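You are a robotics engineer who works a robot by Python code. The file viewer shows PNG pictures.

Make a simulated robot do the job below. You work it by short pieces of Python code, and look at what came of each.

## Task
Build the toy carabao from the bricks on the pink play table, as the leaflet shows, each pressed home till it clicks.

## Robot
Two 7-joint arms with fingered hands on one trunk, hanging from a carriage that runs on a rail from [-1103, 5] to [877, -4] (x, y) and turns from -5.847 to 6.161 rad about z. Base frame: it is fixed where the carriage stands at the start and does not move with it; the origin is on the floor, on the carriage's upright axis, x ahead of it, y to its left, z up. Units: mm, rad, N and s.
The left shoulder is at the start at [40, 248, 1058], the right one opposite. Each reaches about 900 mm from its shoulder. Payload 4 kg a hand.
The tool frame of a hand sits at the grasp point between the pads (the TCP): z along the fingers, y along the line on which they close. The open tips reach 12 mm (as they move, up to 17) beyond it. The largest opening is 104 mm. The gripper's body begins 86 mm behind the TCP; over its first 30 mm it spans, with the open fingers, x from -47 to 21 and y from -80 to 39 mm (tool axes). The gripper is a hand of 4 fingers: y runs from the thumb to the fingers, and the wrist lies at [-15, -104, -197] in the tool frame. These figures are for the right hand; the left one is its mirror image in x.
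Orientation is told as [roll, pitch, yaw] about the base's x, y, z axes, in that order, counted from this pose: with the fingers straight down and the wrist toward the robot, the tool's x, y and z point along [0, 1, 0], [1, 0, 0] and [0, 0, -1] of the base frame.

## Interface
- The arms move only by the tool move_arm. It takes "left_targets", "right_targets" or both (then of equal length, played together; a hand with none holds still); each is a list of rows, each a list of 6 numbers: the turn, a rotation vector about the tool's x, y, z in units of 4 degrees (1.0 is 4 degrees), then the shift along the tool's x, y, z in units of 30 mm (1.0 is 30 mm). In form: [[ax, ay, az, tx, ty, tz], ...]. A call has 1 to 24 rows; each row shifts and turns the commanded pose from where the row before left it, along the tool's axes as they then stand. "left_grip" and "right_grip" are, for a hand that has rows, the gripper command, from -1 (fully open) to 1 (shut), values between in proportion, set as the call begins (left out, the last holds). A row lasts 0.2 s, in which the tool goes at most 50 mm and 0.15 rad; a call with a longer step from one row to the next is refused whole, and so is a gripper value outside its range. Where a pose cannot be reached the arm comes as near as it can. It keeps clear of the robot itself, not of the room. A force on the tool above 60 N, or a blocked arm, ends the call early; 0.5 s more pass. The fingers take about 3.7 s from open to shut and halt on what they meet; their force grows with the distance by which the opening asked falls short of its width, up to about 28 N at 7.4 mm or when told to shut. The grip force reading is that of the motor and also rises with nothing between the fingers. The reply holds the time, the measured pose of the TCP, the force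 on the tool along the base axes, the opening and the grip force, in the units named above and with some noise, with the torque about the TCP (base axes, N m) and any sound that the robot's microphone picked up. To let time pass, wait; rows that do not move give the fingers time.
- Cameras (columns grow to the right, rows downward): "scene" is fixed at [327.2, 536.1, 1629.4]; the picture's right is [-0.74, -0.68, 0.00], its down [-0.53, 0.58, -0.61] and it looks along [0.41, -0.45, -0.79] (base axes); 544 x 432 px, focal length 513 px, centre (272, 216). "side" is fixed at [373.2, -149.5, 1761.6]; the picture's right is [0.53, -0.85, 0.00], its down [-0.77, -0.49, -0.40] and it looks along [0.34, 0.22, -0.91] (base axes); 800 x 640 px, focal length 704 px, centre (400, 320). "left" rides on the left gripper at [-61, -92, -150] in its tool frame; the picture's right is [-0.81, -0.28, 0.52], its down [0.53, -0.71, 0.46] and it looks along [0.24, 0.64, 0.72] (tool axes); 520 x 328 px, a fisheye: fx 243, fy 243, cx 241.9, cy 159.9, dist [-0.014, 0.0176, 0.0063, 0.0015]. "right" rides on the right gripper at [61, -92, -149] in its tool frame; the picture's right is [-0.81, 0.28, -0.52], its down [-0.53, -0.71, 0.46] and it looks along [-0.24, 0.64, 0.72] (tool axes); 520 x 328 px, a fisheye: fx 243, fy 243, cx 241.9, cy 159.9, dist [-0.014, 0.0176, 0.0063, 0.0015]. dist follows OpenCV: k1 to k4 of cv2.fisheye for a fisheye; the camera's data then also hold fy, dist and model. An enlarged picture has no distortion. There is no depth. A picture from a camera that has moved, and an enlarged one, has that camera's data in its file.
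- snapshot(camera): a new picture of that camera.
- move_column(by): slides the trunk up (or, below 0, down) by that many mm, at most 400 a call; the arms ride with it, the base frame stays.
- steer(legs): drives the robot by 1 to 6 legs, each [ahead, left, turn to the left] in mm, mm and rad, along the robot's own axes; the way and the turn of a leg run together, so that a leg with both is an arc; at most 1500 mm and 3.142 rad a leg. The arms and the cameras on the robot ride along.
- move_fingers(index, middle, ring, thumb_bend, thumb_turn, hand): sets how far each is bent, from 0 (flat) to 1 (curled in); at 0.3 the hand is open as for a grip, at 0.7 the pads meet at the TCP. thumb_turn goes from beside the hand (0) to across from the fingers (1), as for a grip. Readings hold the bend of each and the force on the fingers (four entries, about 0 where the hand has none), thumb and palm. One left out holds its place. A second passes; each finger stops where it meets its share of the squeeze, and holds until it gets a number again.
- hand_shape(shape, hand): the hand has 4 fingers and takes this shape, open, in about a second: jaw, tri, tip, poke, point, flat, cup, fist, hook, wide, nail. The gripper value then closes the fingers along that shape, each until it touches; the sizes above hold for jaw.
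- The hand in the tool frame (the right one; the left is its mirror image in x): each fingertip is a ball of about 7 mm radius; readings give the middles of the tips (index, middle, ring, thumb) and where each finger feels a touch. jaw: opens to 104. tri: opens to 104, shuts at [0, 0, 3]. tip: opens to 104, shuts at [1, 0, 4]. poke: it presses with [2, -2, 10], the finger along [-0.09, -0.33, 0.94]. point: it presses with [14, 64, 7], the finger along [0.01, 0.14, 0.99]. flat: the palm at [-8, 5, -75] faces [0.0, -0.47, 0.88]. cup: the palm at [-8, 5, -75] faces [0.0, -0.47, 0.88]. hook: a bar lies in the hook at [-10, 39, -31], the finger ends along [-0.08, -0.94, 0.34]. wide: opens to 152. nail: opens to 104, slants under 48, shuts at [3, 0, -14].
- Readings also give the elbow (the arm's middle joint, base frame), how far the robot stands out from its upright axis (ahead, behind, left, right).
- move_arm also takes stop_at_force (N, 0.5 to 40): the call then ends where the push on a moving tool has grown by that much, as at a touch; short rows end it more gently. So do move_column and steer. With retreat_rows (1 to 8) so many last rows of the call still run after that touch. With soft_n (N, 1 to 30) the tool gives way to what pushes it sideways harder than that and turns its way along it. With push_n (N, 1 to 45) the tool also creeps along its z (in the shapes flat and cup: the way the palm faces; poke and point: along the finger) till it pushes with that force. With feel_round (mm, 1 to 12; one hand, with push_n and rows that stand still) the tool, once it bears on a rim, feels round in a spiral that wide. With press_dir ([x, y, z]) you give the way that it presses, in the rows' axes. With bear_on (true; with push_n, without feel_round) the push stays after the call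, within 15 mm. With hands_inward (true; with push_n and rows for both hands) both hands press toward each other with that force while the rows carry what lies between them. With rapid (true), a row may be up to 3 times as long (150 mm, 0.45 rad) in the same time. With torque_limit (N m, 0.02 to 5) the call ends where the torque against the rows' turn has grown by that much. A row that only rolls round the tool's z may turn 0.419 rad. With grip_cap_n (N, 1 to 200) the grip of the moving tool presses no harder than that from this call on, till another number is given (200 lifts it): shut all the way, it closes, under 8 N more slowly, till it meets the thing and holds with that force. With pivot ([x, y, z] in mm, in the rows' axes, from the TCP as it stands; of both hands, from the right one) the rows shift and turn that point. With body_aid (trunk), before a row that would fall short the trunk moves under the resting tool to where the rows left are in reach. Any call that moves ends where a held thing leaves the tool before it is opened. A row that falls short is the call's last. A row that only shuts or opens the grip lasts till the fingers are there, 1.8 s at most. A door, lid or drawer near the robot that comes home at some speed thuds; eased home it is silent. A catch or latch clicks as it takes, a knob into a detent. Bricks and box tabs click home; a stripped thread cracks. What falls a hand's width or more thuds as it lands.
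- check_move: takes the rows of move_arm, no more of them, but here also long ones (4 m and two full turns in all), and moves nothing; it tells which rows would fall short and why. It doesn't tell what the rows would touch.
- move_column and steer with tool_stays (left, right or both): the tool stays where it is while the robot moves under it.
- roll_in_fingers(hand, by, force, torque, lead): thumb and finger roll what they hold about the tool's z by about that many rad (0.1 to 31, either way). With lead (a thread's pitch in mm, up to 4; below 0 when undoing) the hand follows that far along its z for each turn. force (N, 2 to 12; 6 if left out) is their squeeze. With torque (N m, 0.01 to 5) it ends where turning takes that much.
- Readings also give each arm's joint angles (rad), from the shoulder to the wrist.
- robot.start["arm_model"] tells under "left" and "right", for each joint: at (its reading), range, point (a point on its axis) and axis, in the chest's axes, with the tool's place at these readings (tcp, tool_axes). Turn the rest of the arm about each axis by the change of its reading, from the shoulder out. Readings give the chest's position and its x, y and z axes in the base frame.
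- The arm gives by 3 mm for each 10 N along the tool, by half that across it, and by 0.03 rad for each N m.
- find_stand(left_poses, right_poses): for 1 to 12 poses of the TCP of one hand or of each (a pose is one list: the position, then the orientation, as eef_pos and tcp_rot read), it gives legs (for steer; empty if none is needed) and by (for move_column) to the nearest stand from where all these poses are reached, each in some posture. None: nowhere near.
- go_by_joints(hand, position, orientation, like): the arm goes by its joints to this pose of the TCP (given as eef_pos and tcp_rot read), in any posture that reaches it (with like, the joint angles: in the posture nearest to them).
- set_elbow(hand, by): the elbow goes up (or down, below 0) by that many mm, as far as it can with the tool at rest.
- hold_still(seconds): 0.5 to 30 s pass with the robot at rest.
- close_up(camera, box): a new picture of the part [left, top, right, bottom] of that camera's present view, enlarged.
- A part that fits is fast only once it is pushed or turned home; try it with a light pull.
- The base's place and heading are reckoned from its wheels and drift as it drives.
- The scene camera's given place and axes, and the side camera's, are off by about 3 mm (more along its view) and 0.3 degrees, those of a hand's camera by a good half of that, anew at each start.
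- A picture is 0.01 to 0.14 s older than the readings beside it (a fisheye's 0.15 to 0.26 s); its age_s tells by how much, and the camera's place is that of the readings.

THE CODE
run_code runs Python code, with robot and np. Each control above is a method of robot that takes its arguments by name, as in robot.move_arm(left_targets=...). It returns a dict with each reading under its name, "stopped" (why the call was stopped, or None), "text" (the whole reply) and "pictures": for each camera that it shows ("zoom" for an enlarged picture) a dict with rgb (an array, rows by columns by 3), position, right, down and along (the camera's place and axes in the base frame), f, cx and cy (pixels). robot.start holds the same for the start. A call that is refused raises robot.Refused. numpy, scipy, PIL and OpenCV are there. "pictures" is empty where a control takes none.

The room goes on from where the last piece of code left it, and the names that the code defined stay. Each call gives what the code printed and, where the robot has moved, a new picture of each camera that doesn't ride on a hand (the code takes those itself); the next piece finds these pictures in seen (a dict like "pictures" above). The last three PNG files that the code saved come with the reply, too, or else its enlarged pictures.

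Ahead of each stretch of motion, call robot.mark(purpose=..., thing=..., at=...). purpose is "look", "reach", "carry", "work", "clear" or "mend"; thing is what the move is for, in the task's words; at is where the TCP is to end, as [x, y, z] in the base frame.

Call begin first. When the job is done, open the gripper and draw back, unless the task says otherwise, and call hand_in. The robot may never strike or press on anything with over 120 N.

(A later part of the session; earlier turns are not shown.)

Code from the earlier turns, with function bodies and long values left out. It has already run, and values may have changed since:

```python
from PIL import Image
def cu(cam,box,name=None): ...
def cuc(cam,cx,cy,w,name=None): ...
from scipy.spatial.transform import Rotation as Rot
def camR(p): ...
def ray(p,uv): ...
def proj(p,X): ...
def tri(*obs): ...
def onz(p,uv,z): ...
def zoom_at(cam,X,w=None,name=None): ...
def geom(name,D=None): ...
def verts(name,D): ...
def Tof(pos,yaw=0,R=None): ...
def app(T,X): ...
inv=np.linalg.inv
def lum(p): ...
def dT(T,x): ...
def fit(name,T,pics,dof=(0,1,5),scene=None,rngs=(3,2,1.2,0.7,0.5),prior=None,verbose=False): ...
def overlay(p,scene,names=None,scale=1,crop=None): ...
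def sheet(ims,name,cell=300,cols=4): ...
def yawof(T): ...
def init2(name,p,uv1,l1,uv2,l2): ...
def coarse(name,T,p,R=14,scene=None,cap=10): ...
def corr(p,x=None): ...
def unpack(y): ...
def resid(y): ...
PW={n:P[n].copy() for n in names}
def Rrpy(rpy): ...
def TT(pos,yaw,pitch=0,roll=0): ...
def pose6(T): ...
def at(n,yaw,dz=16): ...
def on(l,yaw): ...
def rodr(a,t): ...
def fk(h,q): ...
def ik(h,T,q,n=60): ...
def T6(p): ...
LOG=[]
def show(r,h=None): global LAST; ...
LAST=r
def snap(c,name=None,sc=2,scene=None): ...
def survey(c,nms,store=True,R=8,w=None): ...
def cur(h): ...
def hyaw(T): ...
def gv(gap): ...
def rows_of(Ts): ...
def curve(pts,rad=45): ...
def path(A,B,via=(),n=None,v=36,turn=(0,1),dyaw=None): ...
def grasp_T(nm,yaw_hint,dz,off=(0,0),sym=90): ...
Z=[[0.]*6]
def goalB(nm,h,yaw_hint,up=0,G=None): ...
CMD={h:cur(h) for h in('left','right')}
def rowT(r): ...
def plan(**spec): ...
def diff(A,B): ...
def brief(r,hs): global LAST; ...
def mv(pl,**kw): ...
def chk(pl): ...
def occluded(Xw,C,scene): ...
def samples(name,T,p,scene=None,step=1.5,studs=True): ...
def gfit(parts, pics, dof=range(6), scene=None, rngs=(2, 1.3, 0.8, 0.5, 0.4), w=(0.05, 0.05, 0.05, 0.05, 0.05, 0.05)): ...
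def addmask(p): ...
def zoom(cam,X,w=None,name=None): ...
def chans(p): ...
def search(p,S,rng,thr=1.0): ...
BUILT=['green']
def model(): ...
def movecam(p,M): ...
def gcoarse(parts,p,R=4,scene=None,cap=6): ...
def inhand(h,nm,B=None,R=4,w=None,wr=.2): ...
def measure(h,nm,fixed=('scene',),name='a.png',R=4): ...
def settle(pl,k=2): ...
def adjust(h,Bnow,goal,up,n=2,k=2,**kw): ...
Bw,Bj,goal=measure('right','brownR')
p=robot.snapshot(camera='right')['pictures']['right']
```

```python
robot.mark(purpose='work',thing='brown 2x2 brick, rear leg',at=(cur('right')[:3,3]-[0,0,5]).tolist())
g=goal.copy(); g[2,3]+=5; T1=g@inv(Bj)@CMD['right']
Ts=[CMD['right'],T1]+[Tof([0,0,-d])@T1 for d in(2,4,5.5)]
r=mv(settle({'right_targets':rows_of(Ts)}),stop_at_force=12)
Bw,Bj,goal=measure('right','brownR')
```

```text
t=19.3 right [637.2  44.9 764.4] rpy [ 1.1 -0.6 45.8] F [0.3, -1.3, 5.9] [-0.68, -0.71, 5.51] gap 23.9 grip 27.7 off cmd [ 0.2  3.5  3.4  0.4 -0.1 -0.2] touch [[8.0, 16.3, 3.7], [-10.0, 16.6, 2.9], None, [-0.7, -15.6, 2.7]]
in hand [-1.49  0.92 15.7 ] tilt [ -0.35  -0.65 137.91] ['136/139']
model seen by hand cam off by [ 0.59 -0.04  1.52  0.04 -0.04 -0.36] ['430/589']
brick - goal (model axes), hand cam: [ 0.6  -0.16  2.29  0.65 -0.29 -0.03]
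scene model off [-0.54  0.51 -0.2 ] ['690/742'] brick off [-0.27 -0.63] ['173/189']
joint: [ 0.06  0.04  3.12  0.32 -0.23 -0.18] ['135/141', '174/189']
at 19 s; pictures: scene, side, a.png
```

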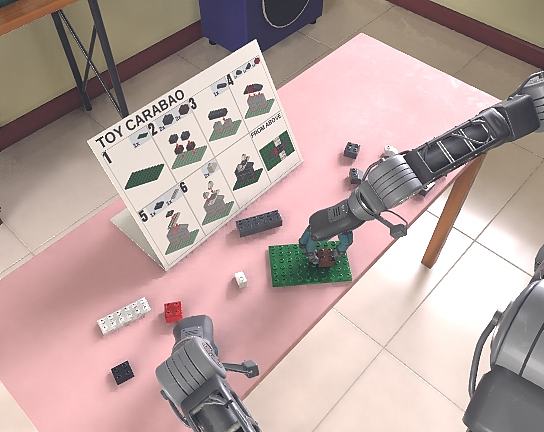

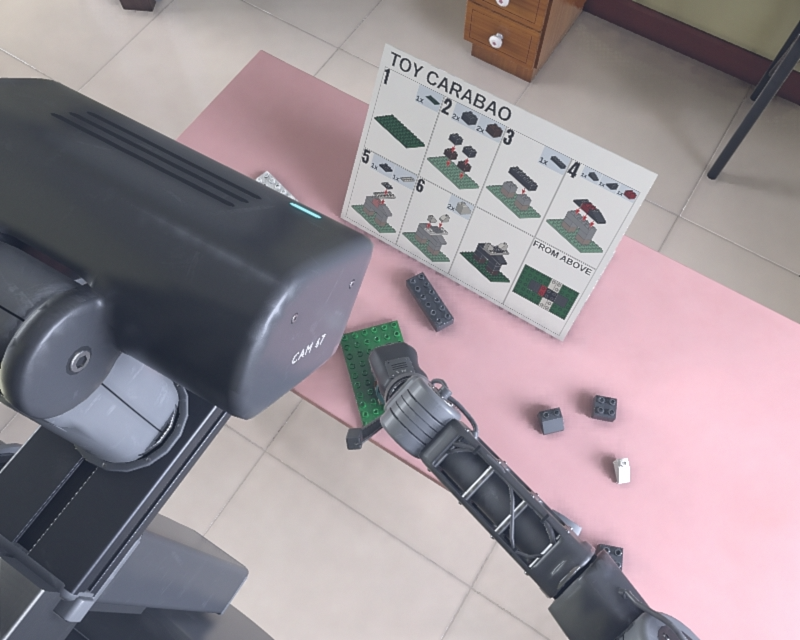

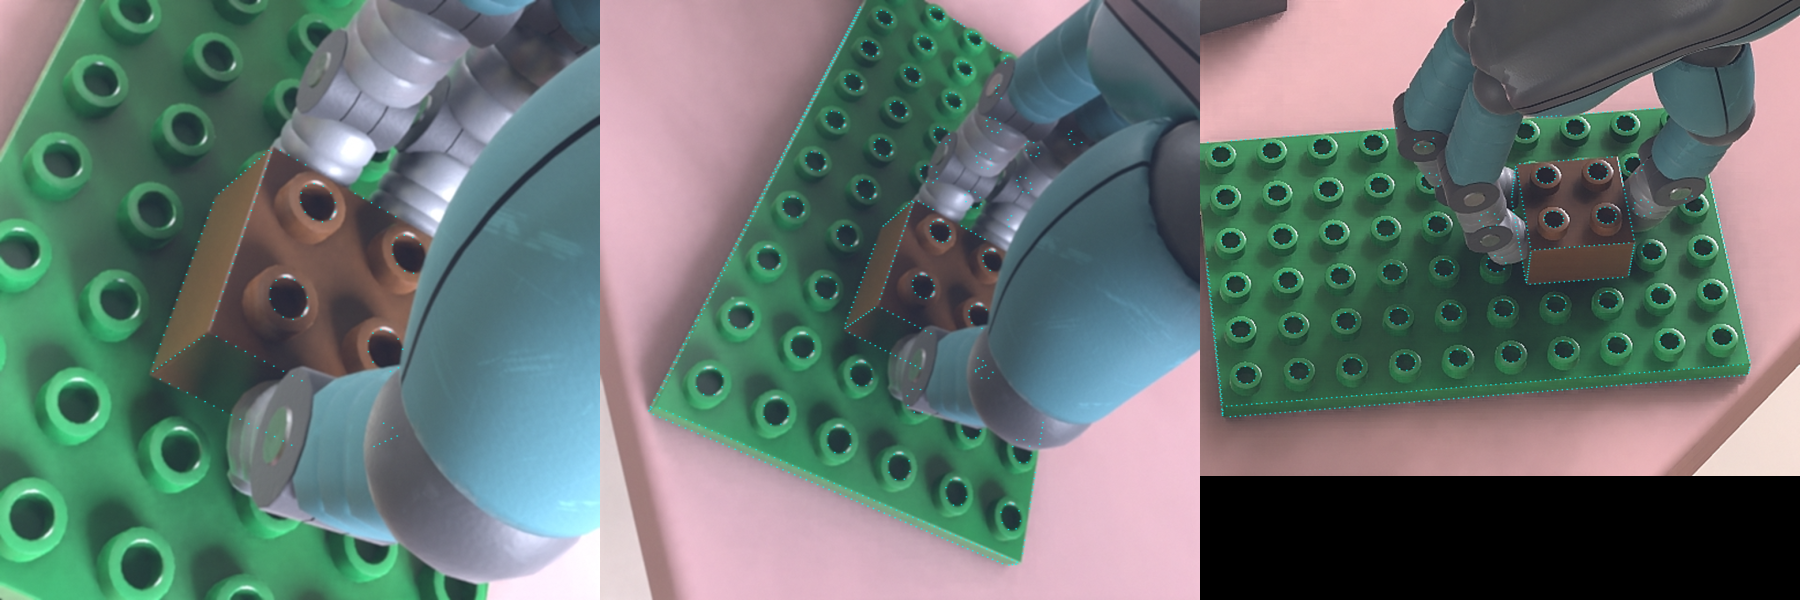

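```python
r=mv({'right_targets':Z*5},push_n=20)
Bw,Bj,goal=measure('right','brownR')
```

```text
t=20.5 right [637.7  45.6 762.1] rpy [ 1.1 -0.5 45.8] F [-3.6, -4.1, 20.3] [-2.64, -3.19, 16.25] gap 23.7 grip 27.6 off cmd [ 0.7  4.2  1.1  0.3 -0.  -0.2] touch [[9.6, 15.2, 4.6], [-9.9, 16.2, 3.3], None, [-1.2, -17.7, 5.3]]
in hand [ 0.14 -0.19 14.34] tilt [ -0.28  -1.01 138.03] ['135/140']
model seen by hand cam off by [-0.75  1.11  1.91  0.03 -0.06 -0.3 ] ['419/569']
brick - goal (model axes), hand cam: [ 0.4  -0.16  0.99  1.03 -0.21  0.02]
scene model off [-0.51  0.56 -0.19] ['683/731'] brick off [-0.29 -0.35] ['172/191']
joint: [ 0.02 -0.    1.52  0.61 -0.06 -0.11] ['123/139', '175/190']
at 21 s; pictures: scene, side, a.png
```

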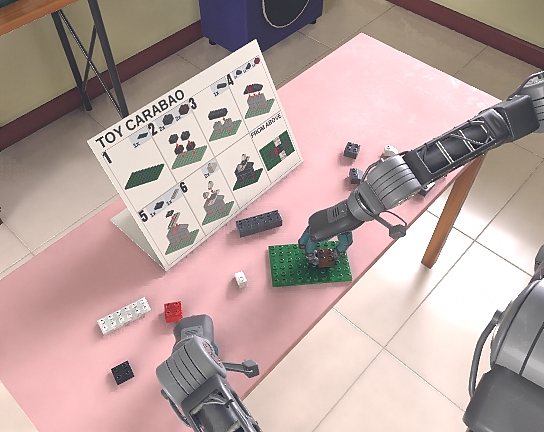

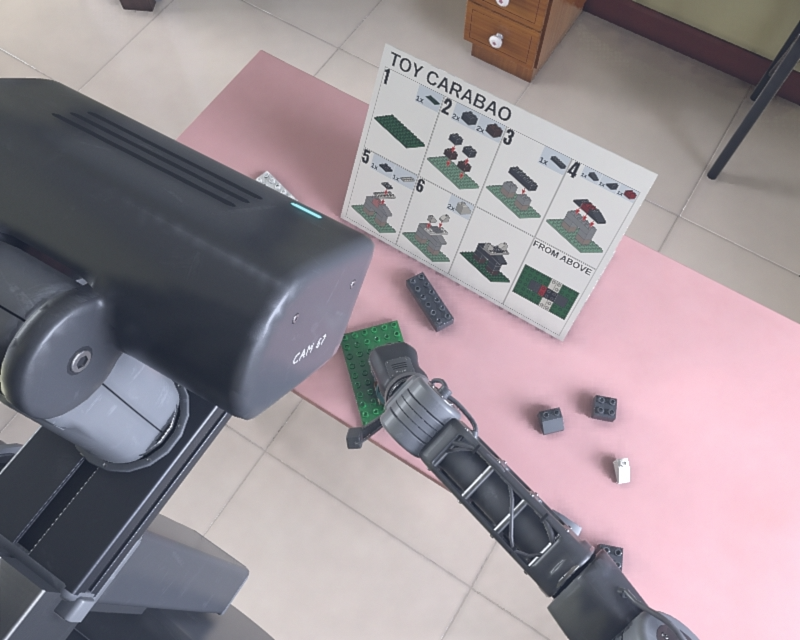

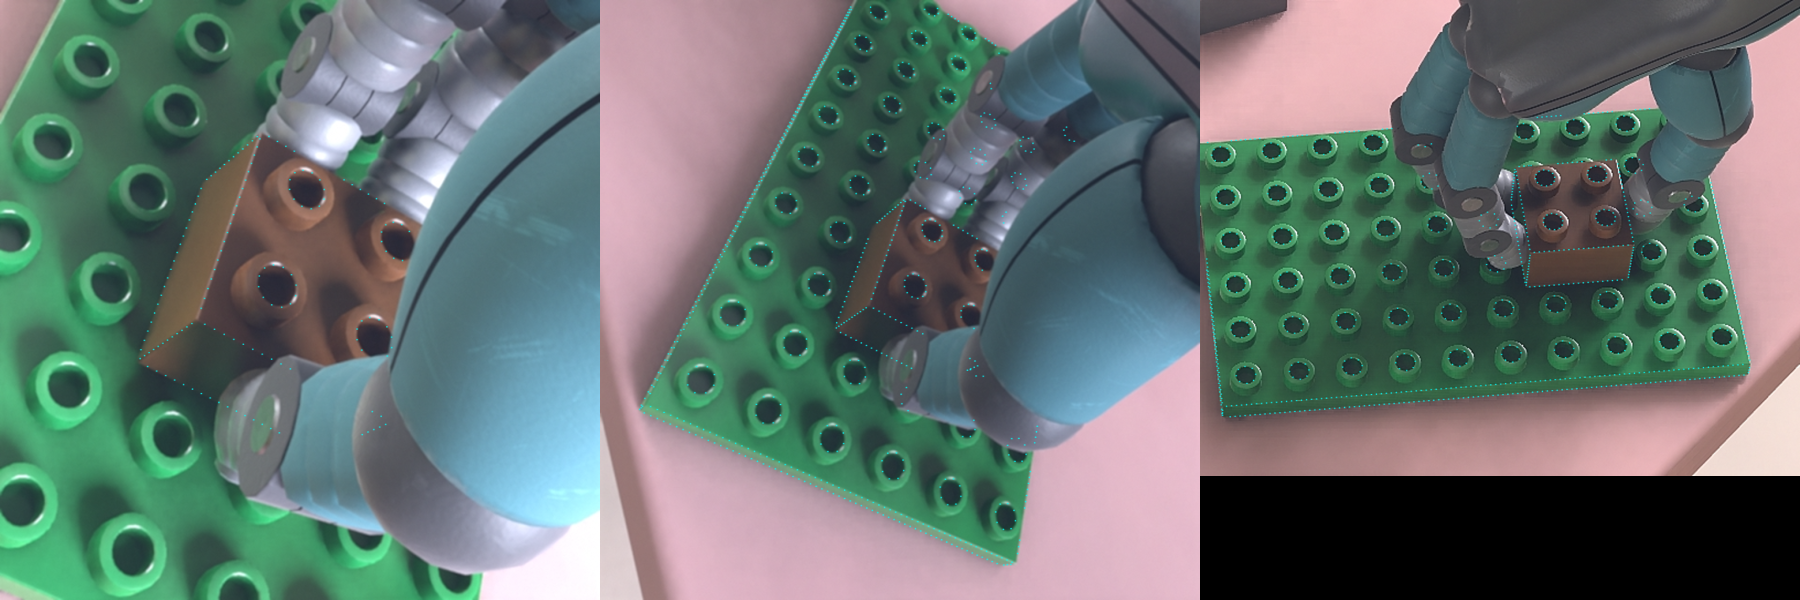

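```python
show(LAST,'right')
X=app(PW['green'],[-32,0,14])
sheet([zoom('scene',X,50)['rgb'],zoom('left',X,60)['rgb']],'a.png',700,2)
```

```text
clock: 20.5 | eef_pos: [637.7, 45.6, 762.1] | tcp_rot: [0.02, -0.009, 0.799] | ft_force: [-3.6, -4.1, 20.3] | mean force: [-2.64, -3.19, 16.25] | wrist_torque: [-0.19, 0.14, -0.02] | finger_gap: 23.7 | finger_force: 27.6 | finger forces: [15.9, 11.7, 0.0, 0.1, 39.8, 0.1] | fingertips: [[9.0, 19.3, 3.8], [-9.9, 19.3, 3.8], [-24.9, -3.4, -65.0], [-0.8, -20.7, 3.4]] | touch: [[9.6, 15.2, 4.6], [-9.9, 16.2, 3.3], -, [-1.2, -17.7, 5.3]] | right joints allow a turn about the tool's z of: [1.92, -3.316]
at 21 s; pictures: a.png
```

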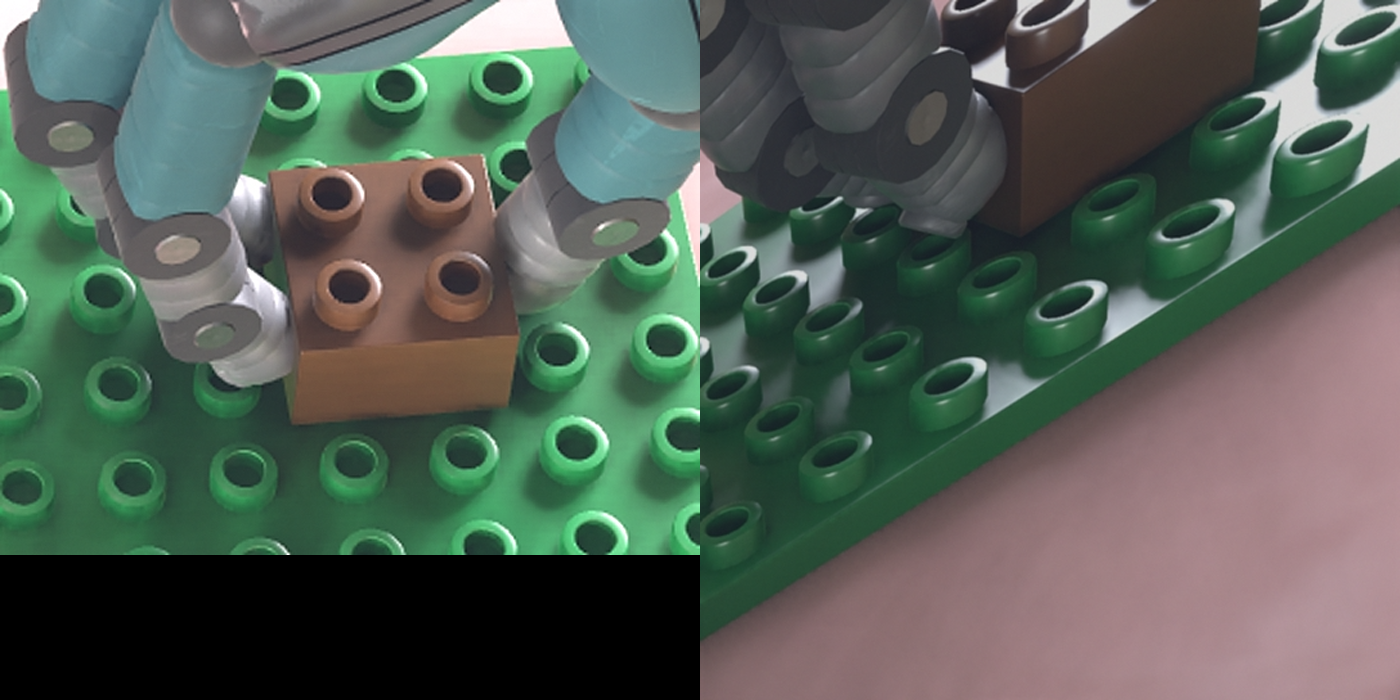

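```python
robot.mark(purpose='mend',thing='brown 2x2 brick, rear leg',at=(cur('right')[:3,3]+[0,0,4]).tolist())
def camtool(h):
    # tool pose implied by the hand camera's reported pose
    p=robot.snapshot(camera=h)['pictures'][h]; return app(inv(cur(h)),p['position'])
print(camtool('right'))
r=mv({'right_targets':Z},right_grip=gv(36))
show(r,'right'); print(camtool('right'))
Bw,Bj,goal=measure('right','brownR')
```

```text
[  61.19  -91.7  -149.14]
t=22.4 right [638.2  45.8 761.3] rpy [ 1.  -0.5 45.9] F [-0.5, -0.3, 1.0] [-0.01, 0.04, 0.86] gap 39.3 grip 0.0 off cmd [ 0.5  0.2 -0.8 -0.1 -0.1  0.1] touch [None, [-8.8, 24.6, 11.3], None, None]
clock: 22.4 | eef_pos: [638.2, 45.8, 761.3] | tcp_rot: [0.018, -0.009, 0.801] | ft_force: [-0.5, -0.3, 1.0] | mean force: [-0.01, 0.04, 0.86] | wrist_torque: [0.01, -0.03, -0.02] | finger_gap: 39.3 | finger_force: 0.0 | finger forces: [0.0, 0.6, 0.0, 0.0, 0.1, 0.0] | fingertips: [[8.4, 25.8, 3.3], [-8.0, 25.6, 2.8], [-25.5, -6.6, -56.4], [0.1, -27.3, 2.9]] | touch: [-, [-8.8, 24.6, 11.3], -, -] | right joints allow a turn about the tool's z of: [1.745, -3.316]
[  61.98  -90.22 -149.43]
in hand [ 0.95  1.4  14.19] tilt [ -0.29  -0.83 138.31] ['146/149']
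model seen by hand cam off by [ 0.28  3.03  1.24 -0.1  -0.12 -0.06] ['403/560']
brick - goal (model axes), hand cam: [ 0.38 -0.08  1.    0.98 -0.29  0.07]
scene model off [ 0.42  0.13 -0.43] ['226/420'] brick off [-0.48  0.17] ['89/142']
joint: [ 0.3  -0.01  1.23  0.92 -0.45  0.12] ['144/149', '83/131']
at 22 s; pictures: scene, side, a.png
```

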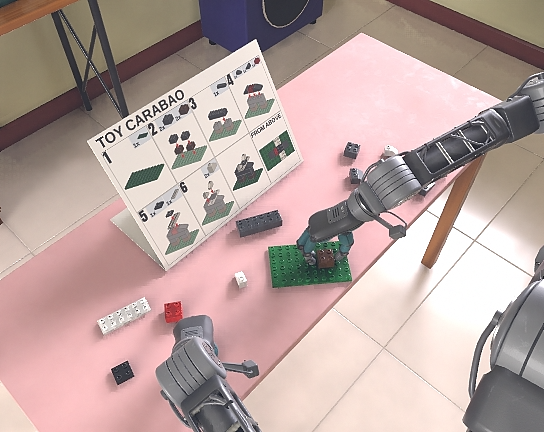

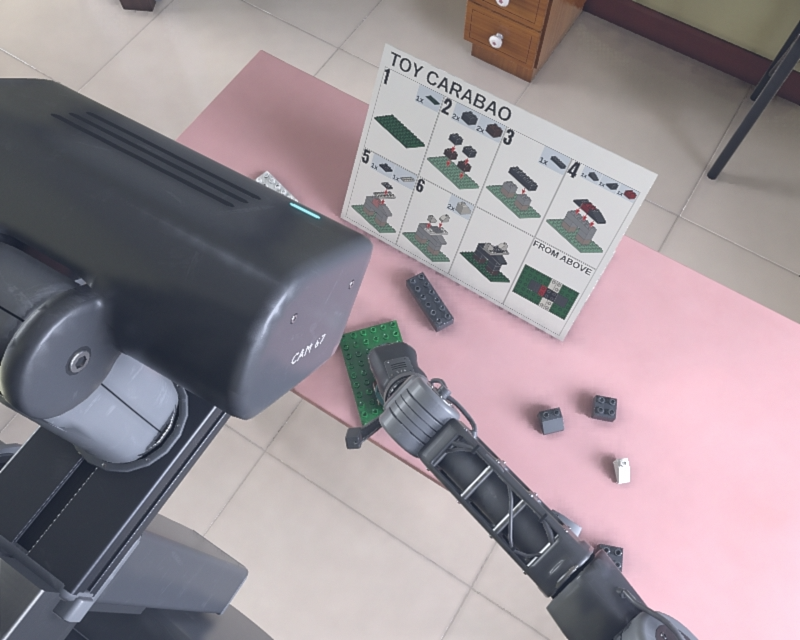

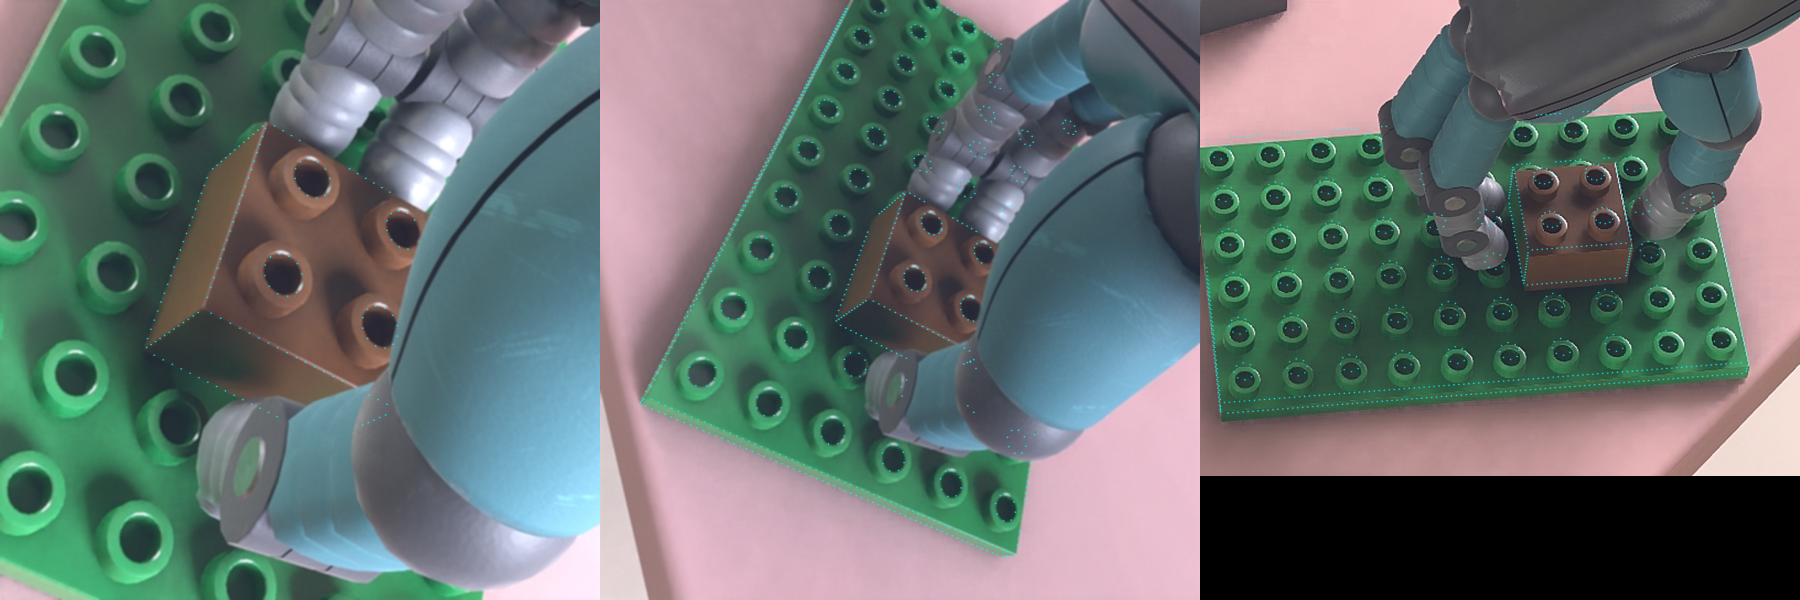

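```python
def update_model(cams_=('scene','side'),R=6,extra=None,name=None):
    Md=model(); ps_=[zoom(c,app(PW['green'],[0,0,30]),{'side':160,'scene':115}[c]) for c in cams_]
    M=gcoarse(Md,ps_[0],R,extra)
    M1,x,i=gfit({n:M@T for n,T in Md.items()},ps_,dof=(0,1,5),rngs=(2.5,1.5,1,0.5),scene=extra); M=M1@M
    print('model moved',diff(M@PW['green'],PW['green'])[[0,1,5]],i)
    for n in BUILT: PW[n]=M@PW[n]
    if name: sheet([overlay(p,model(),scale=2) for p in ps_],name,800,2)
update_model(extra={'brownR':Bj})
CMD['right']=cur('right')
mv({'right_targets':[[0,0,0,1/30,1/30,-4.5/30]]})
r=mv({'right_targets':Z},right_grip=1); print(r['right_finger forces'],camtool('right'))
Bw,Bj,goal=measure('right','brownR',R=6)
```

```text
model moved [-1.1   1.95 -0.01] ['655/793', '561/643']
t=23.1 right [638.4  46.6 760.6] rpy [ 0.9 -0.7 45.8] F [0.6, -1.0, 9.7]  gap 37.7 grip 5.6 off cmd [ 0.2 -0.5 -5.2  0.1 -0.2 -0.1] touch [[11.7, 25.5, 11.9], [-9.3, 23.6, 10.9], None, [-5.3, -28.6, 11.2]]
t=23.8 right [637.1  46.7 760.9] rpy [ 1.  -0.5 45.7] F [-0.3, -1.3, 8.0] [-0.04, -1.4, 9.21] gap 37.7 grip 4.3 off cmd [-1.1 -0.4 -4.9 -0.1 -0.  -0.2] touch [[10.9, 27.9, 10.8], None, None, [-5.6, -27.2, 11.2]]
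[5.0, 0.2, 0.0, 0.1, 5.8, 0.0] [  60.26  -90.86 -148.43]
in hand [-0.48  1.05 14.56] tilt [ -0.28  -0.98 138.36] ['138/142']
model seen by hand cam off by [ 1.05  0.81  0.45  0.03 -0.09  0.02] ['416/581']
brick - goal (model axes), hand cam: [ 0.32 -0.1   1.03  1.02 -0.2   0.06]
scene model off [-0.05 -0.07  0.  ] ['667/722'] brick off [-0.2  -0.33] ['176/188']
joint: [ 0.03  0.03  1.51  0.71 -0.2  -0.03] ['139/143', '178/188']
at 24 s; pictures: scene, side, a.png
```

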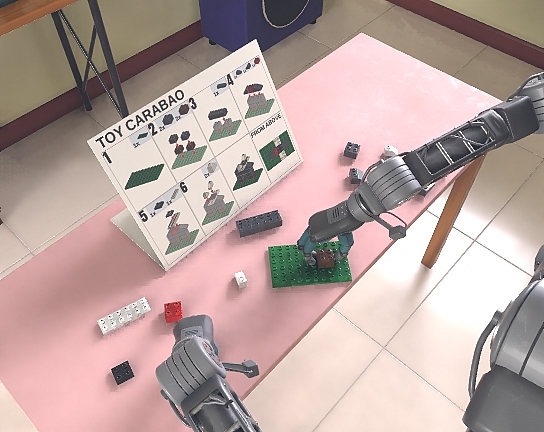

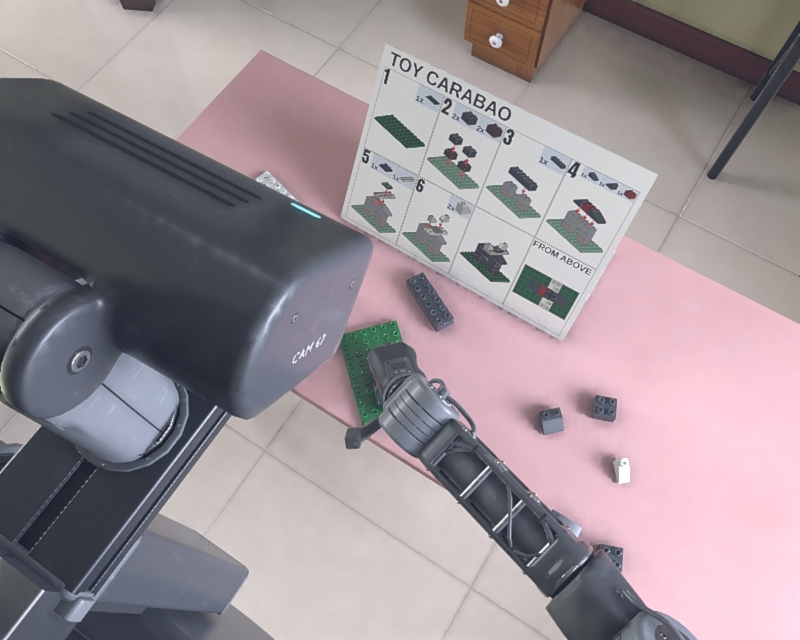

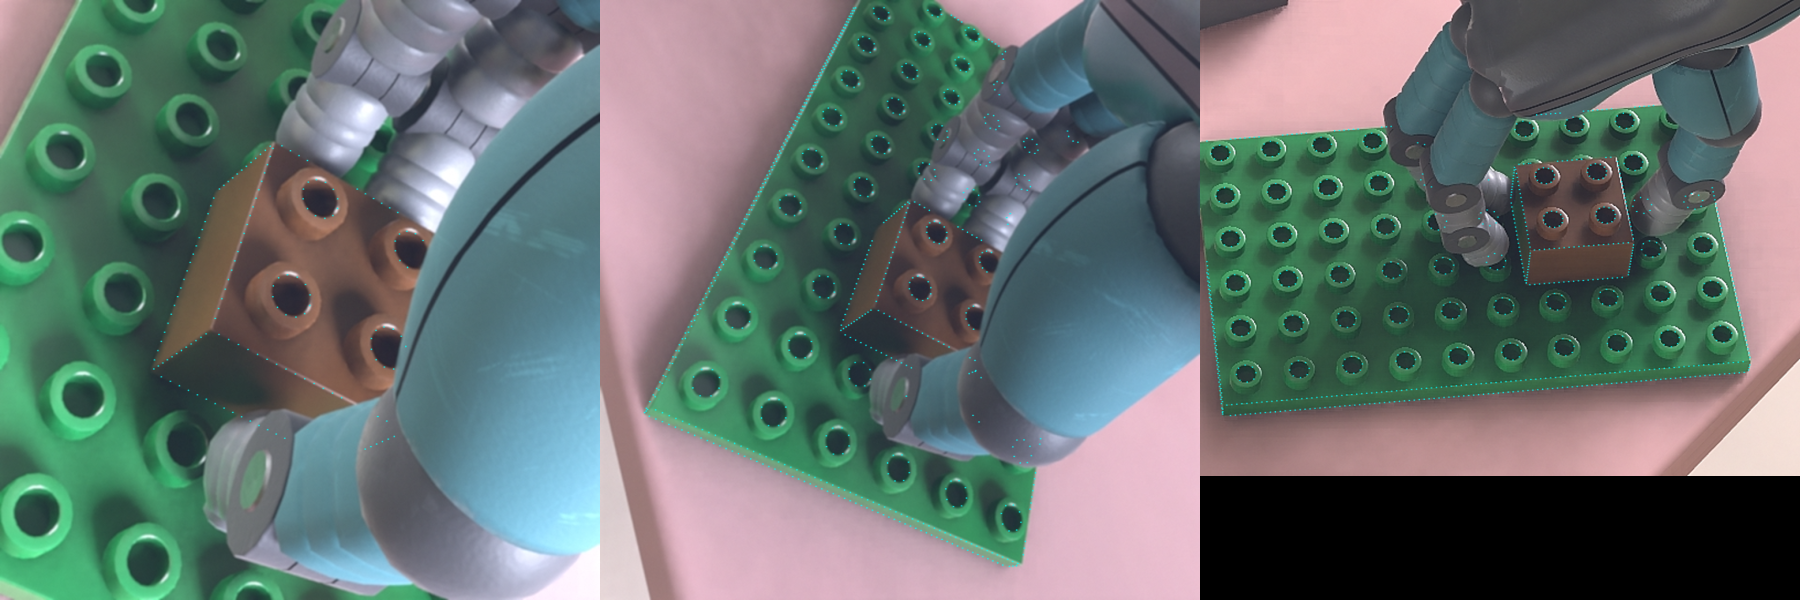

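```python
CMD['right']=Tof([0,0,-3])@cur('right')
r=mv(settle({'right_targets':[[0,0,0,0,0,-4/30]]*2},1),right_grip=gv(38)); print(camtool('right'))
B,_=inhand('right','brownR',B=Bj)
```

```text
t=24.9 right [636.2  45.1 766.5] rpy [ 1.  -0.3 45.9] F [-1.1, 0.5, -0.1]  gap 37.6 grip 0.1 off cmd [-1.  -1.5  0.6 -0.1  0.1  0.2] touch 
[  60.59  -90.5  -147.75]
in hand [-0.97  1.95 18.48] tilt [ -0.35  -0.9  138.46] ['143/148']
at 25 s; pictures: scene, side, 239_zoom.png
```

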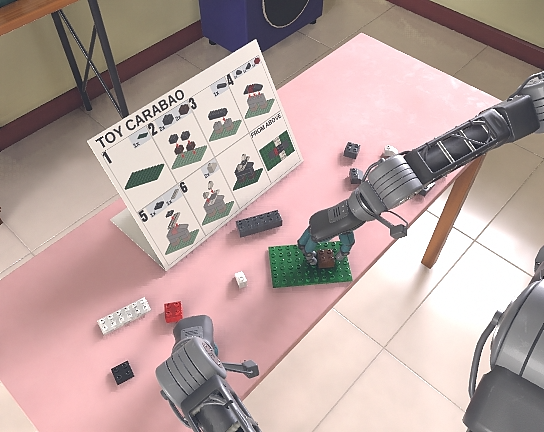

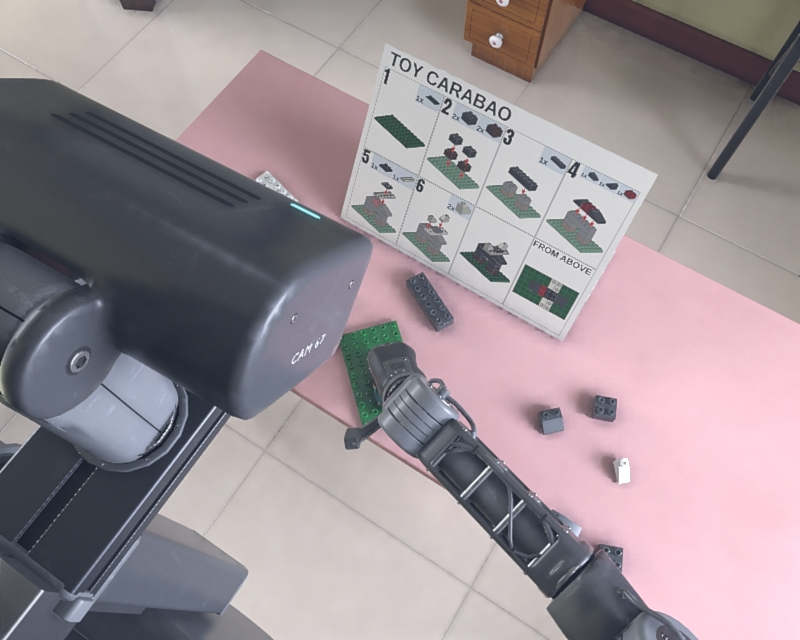

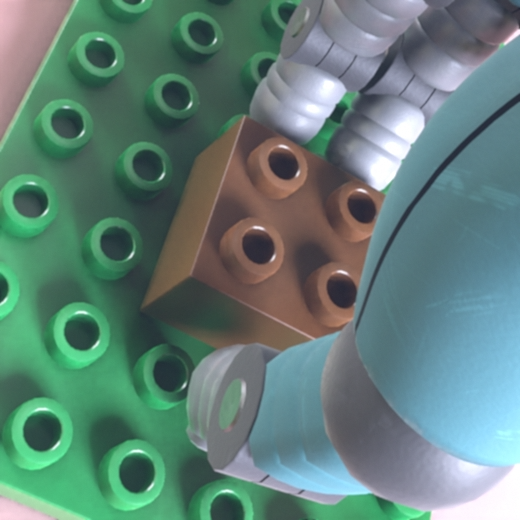

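```python
TCAM={}
for h,pos in(('left',[-61,-91.8,-149.6]),('right',[61,-91.7,-149])):
    Rs=[]
    for p,Tt in((robot.start['pictures'][h],Tof(robot.start[h+'_eef_pos'],R=Rrpy(robot.start[h+'_tcp_rot']))),(robot.snapshot(camera=h)['pictures'][h],cur(h))):
        Rs.append(Tt[:3,:3].T@camR(p).T)
    print(np.degrees(Rot.from_matrix(Rs[0]@Rs[1].T).as_rotvec()))
    TCAM[h]=Tof(pos,R=Rot.from_matrix(Rs).mean().as_matrix())
def zoom(cam,X,w=None,name=None):
    p=zoom_at(cam,X,w,name)
    if cam in TCAM:
        Tc=cur(cam)@TCAM[cam]; p['position']=Tc[:3,3].copy(); p['right'],p['down'],p['along']=Tc[:3,:3].T
    return addmask(corr(p))
robot.mark(purpose='work',thing='brown 2x2 brick, rear leg',at=(cur('right')[:3,3]-[0,0,2]).tolist())
r=mv({'right_targets':Z},right_grip=1); print(r['right_finger forces'])
B,pb=inhand('right','brownR',B=Bj)
Image.fromarray(overlay(pb,{'brownR':B})).save('a.png')
```

```text
[ 0.2   0.04 -0.01]
[-0.09  0.03 -0.13]
t=26.1 right [636.6  46.2 764.6] rpy [ 1.  -0.3 45.9] F [0.0, 0.2, 0.5] [-0.1, 0.25, 0.09] gap 24.0 grip 27.6 off cmd [-0.6 -0.4 -1.3 -0.1  0.1  0.2] touch [[9.0, 14.7, 4.3], [-8.2, 16.5, 2.7], None, [0.2, -14.7, 2.8]]
[13.2, 12.7, 0.1, 0.0, 26.0, 0.0]
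in hand [-0.63 -0.09 16.83] tilt [ -0.08  -0.92 137.35] ['132/139']
at 26 s; pictures: scene, side, a.png
```

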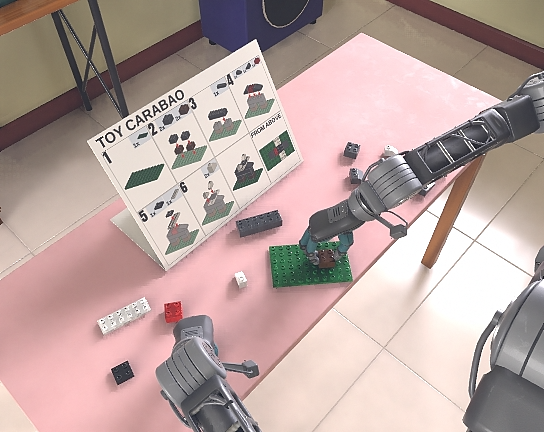

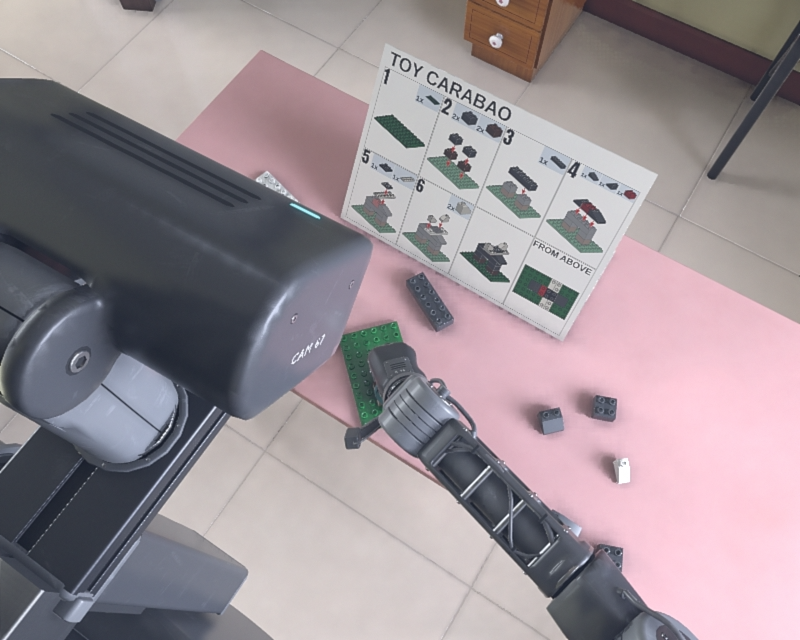

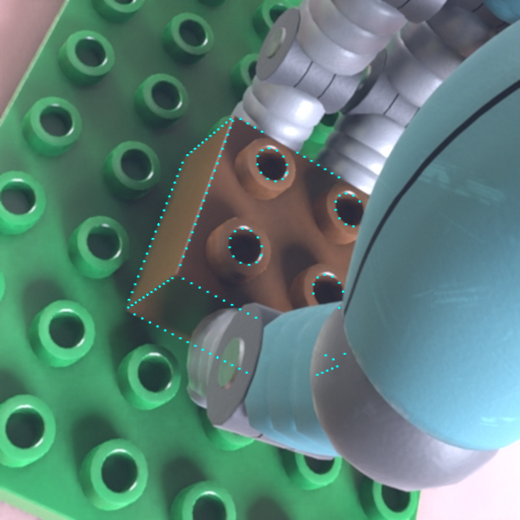

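```python
def down(h,ds,k=1,**kw):
    Ts=[CMD[h]]+[Tof([0,0,-d])@CMD[h] for d in ds]
    r=mv(settle({h+'_targets':rows_of(Ts)},k),**kw); print('   fingers',r[h+'_finger forces'],'torque',r[h+'_wrist_torque']); return r
r=down('right',[2.5,5,7,8.5])
Bw,Bj,goal=measure('right','brownR')
```

```text
t=27.4 right [637.2  45.5 761.7] rpy [ 1.  -0.4 45.8] F [-2.8, -2.8, 13.1]  gap 23.6 grip 27.6 off cmd [ 0.  -1.1  4.3 -0.   0.1  0.1] touch [[8.7, 14.0, 2.9], [-7.9, 15.5, 2.2], None, [-0.7, -16.3, 2.5]]
   >> None ['heard: click']
   fingers [12.7, 12.8, 0.0, 0.0, 30.3, 0.0] torque [-0.04, 0.05, 0.02]
in hand [-0.34 -0.7  16.19] tilt [ -0.18  -1.03 138.31] ['127/133']
model seen by hand cam off by [-0.32 -1.62  1.03 -0.05 -0.06 -0.14] ['429/578']
brick - goal (model axes), hand cam: [ 0.46 -0.2  -0.42  1.11 -0.18  0.16]
scene model off [-1.26 -0.82 -0.01] ['706/753'] brick off [-0.38 -0.38] ['153/175']
joint: [-0.03  0.02  0.21  0.6   0.07 -0.1 ] ['114/136', '163/186']
at 27 s; pictures: scene, side, a.png
```

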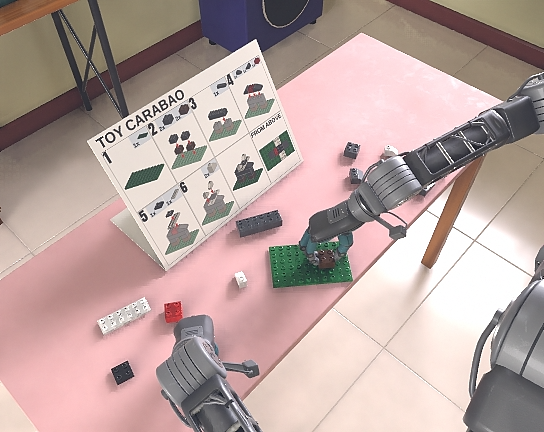

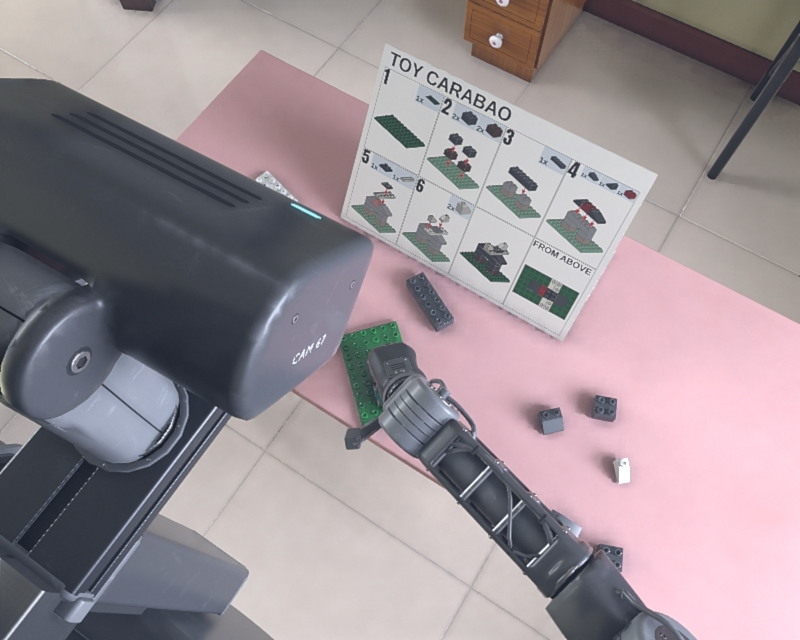

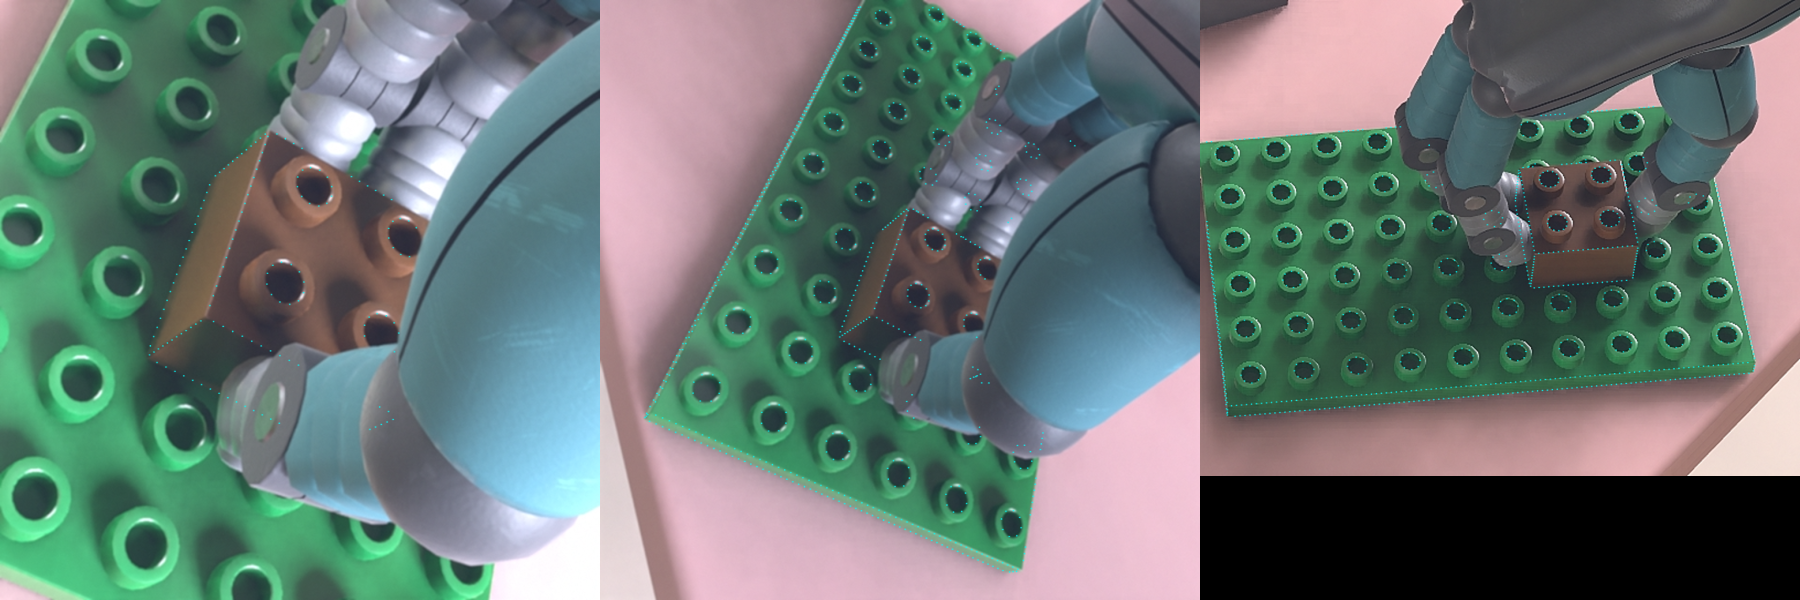

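```python
def placed(nm,goal):
    PW[nm]=goal.copy(); BUILT.append(nm)
placed('brownR',goal)
brief(LAST,['left']); print(LAST['left_fingertips'])
B,pb=inhand('left','brownL')
print(B[:3,3])
Image.fromarray(overlay(pb,{'brownL':B})).save('a.png')
```

```text
t=27.4 left [661.3 350.2 755.7] rpy [  0.1  -0.1 -35. ] F [0.4, 0.2, -0.6]  gap 22.4 grip 27.9 off cmd [ 1.1 -0.5 -0.9 -0.1 -0.1 -0. ] touch [[-8.9, 15.2, 3.3], [8.0, 16.2, 4.3], None, [0.1, -15.9, 3.5]]
   >> None ['heard: click']
[[-9.2, 19.2, 4.1], [7.3, 20.7, 4.2], [24.8, -4.3, -66.8], [0.9, -20.3, 3.8]]
in hand [ 2.82  1.23 17.84] tilt [ 0.41  0.1  53.9 ] ['124/126']
[663.95 351.81 737.87]
at 27 s; pictures: a.png
```

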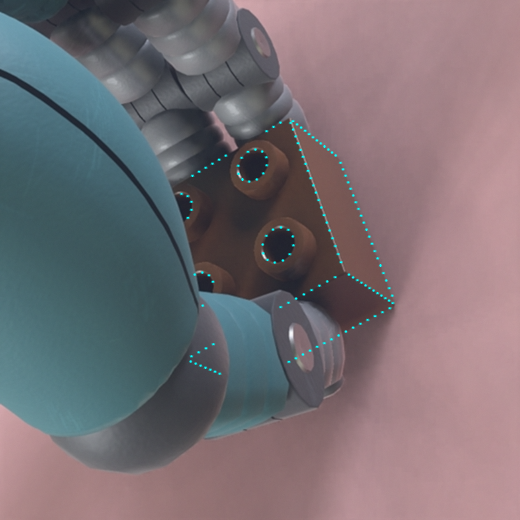

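```python
print(np.mean([r['left_eef_pos'] for r in LOG if r['clock']>=11],0))
robot.mark(purpose='clear',thing='brown 2x2 brick, rear leg',at=(cur('right')[:3,3]+[0,0,40]).tolist())
up=lambda d:[0,0,0,0,0,-d/30]
r=mv({'right_targets':[up(4.5),up(0),up(1),up(8),up(14),up(12)],'left_targets':[up(0),up(0),up(0),[0,0,0,1.5/30,0,-2.5/30],up(0),up(0)]},right_grip=gv(46),left_grip=gv(36))
B,pb=inhand('left','brownL',B=B)
update_model(name='a.png')
```

```text
[660.55 350.38 756.52]
t=29.1 left [660.8 350.8 759.1] rpy [  0.1   0.1 -35. ] F [1.0, 0.1, 0.1]  gap 37.3 grip 0.0 off cmd [-0.3 -1.1 -0.  -0.   0.   0. ] touch 
t=29.1 right [637.4  45.3 796.6] rpy [ 0.9 -0.3 45.8] F [0.5, -0.2, -0.1]  gap 48.2 grip 0.0 off cmd [-0.  -0.6 -0.3 -0.2  0.1  0.1] touch 
in hand [ 1.32  1.39 20.56] tilt [-0.11  0.48 52.91] ['128/137']
model moved [-1.26 -0.82  0.01] ['886/1056', '592/702']
at 29 s; pictures: scene, side, a.png
```

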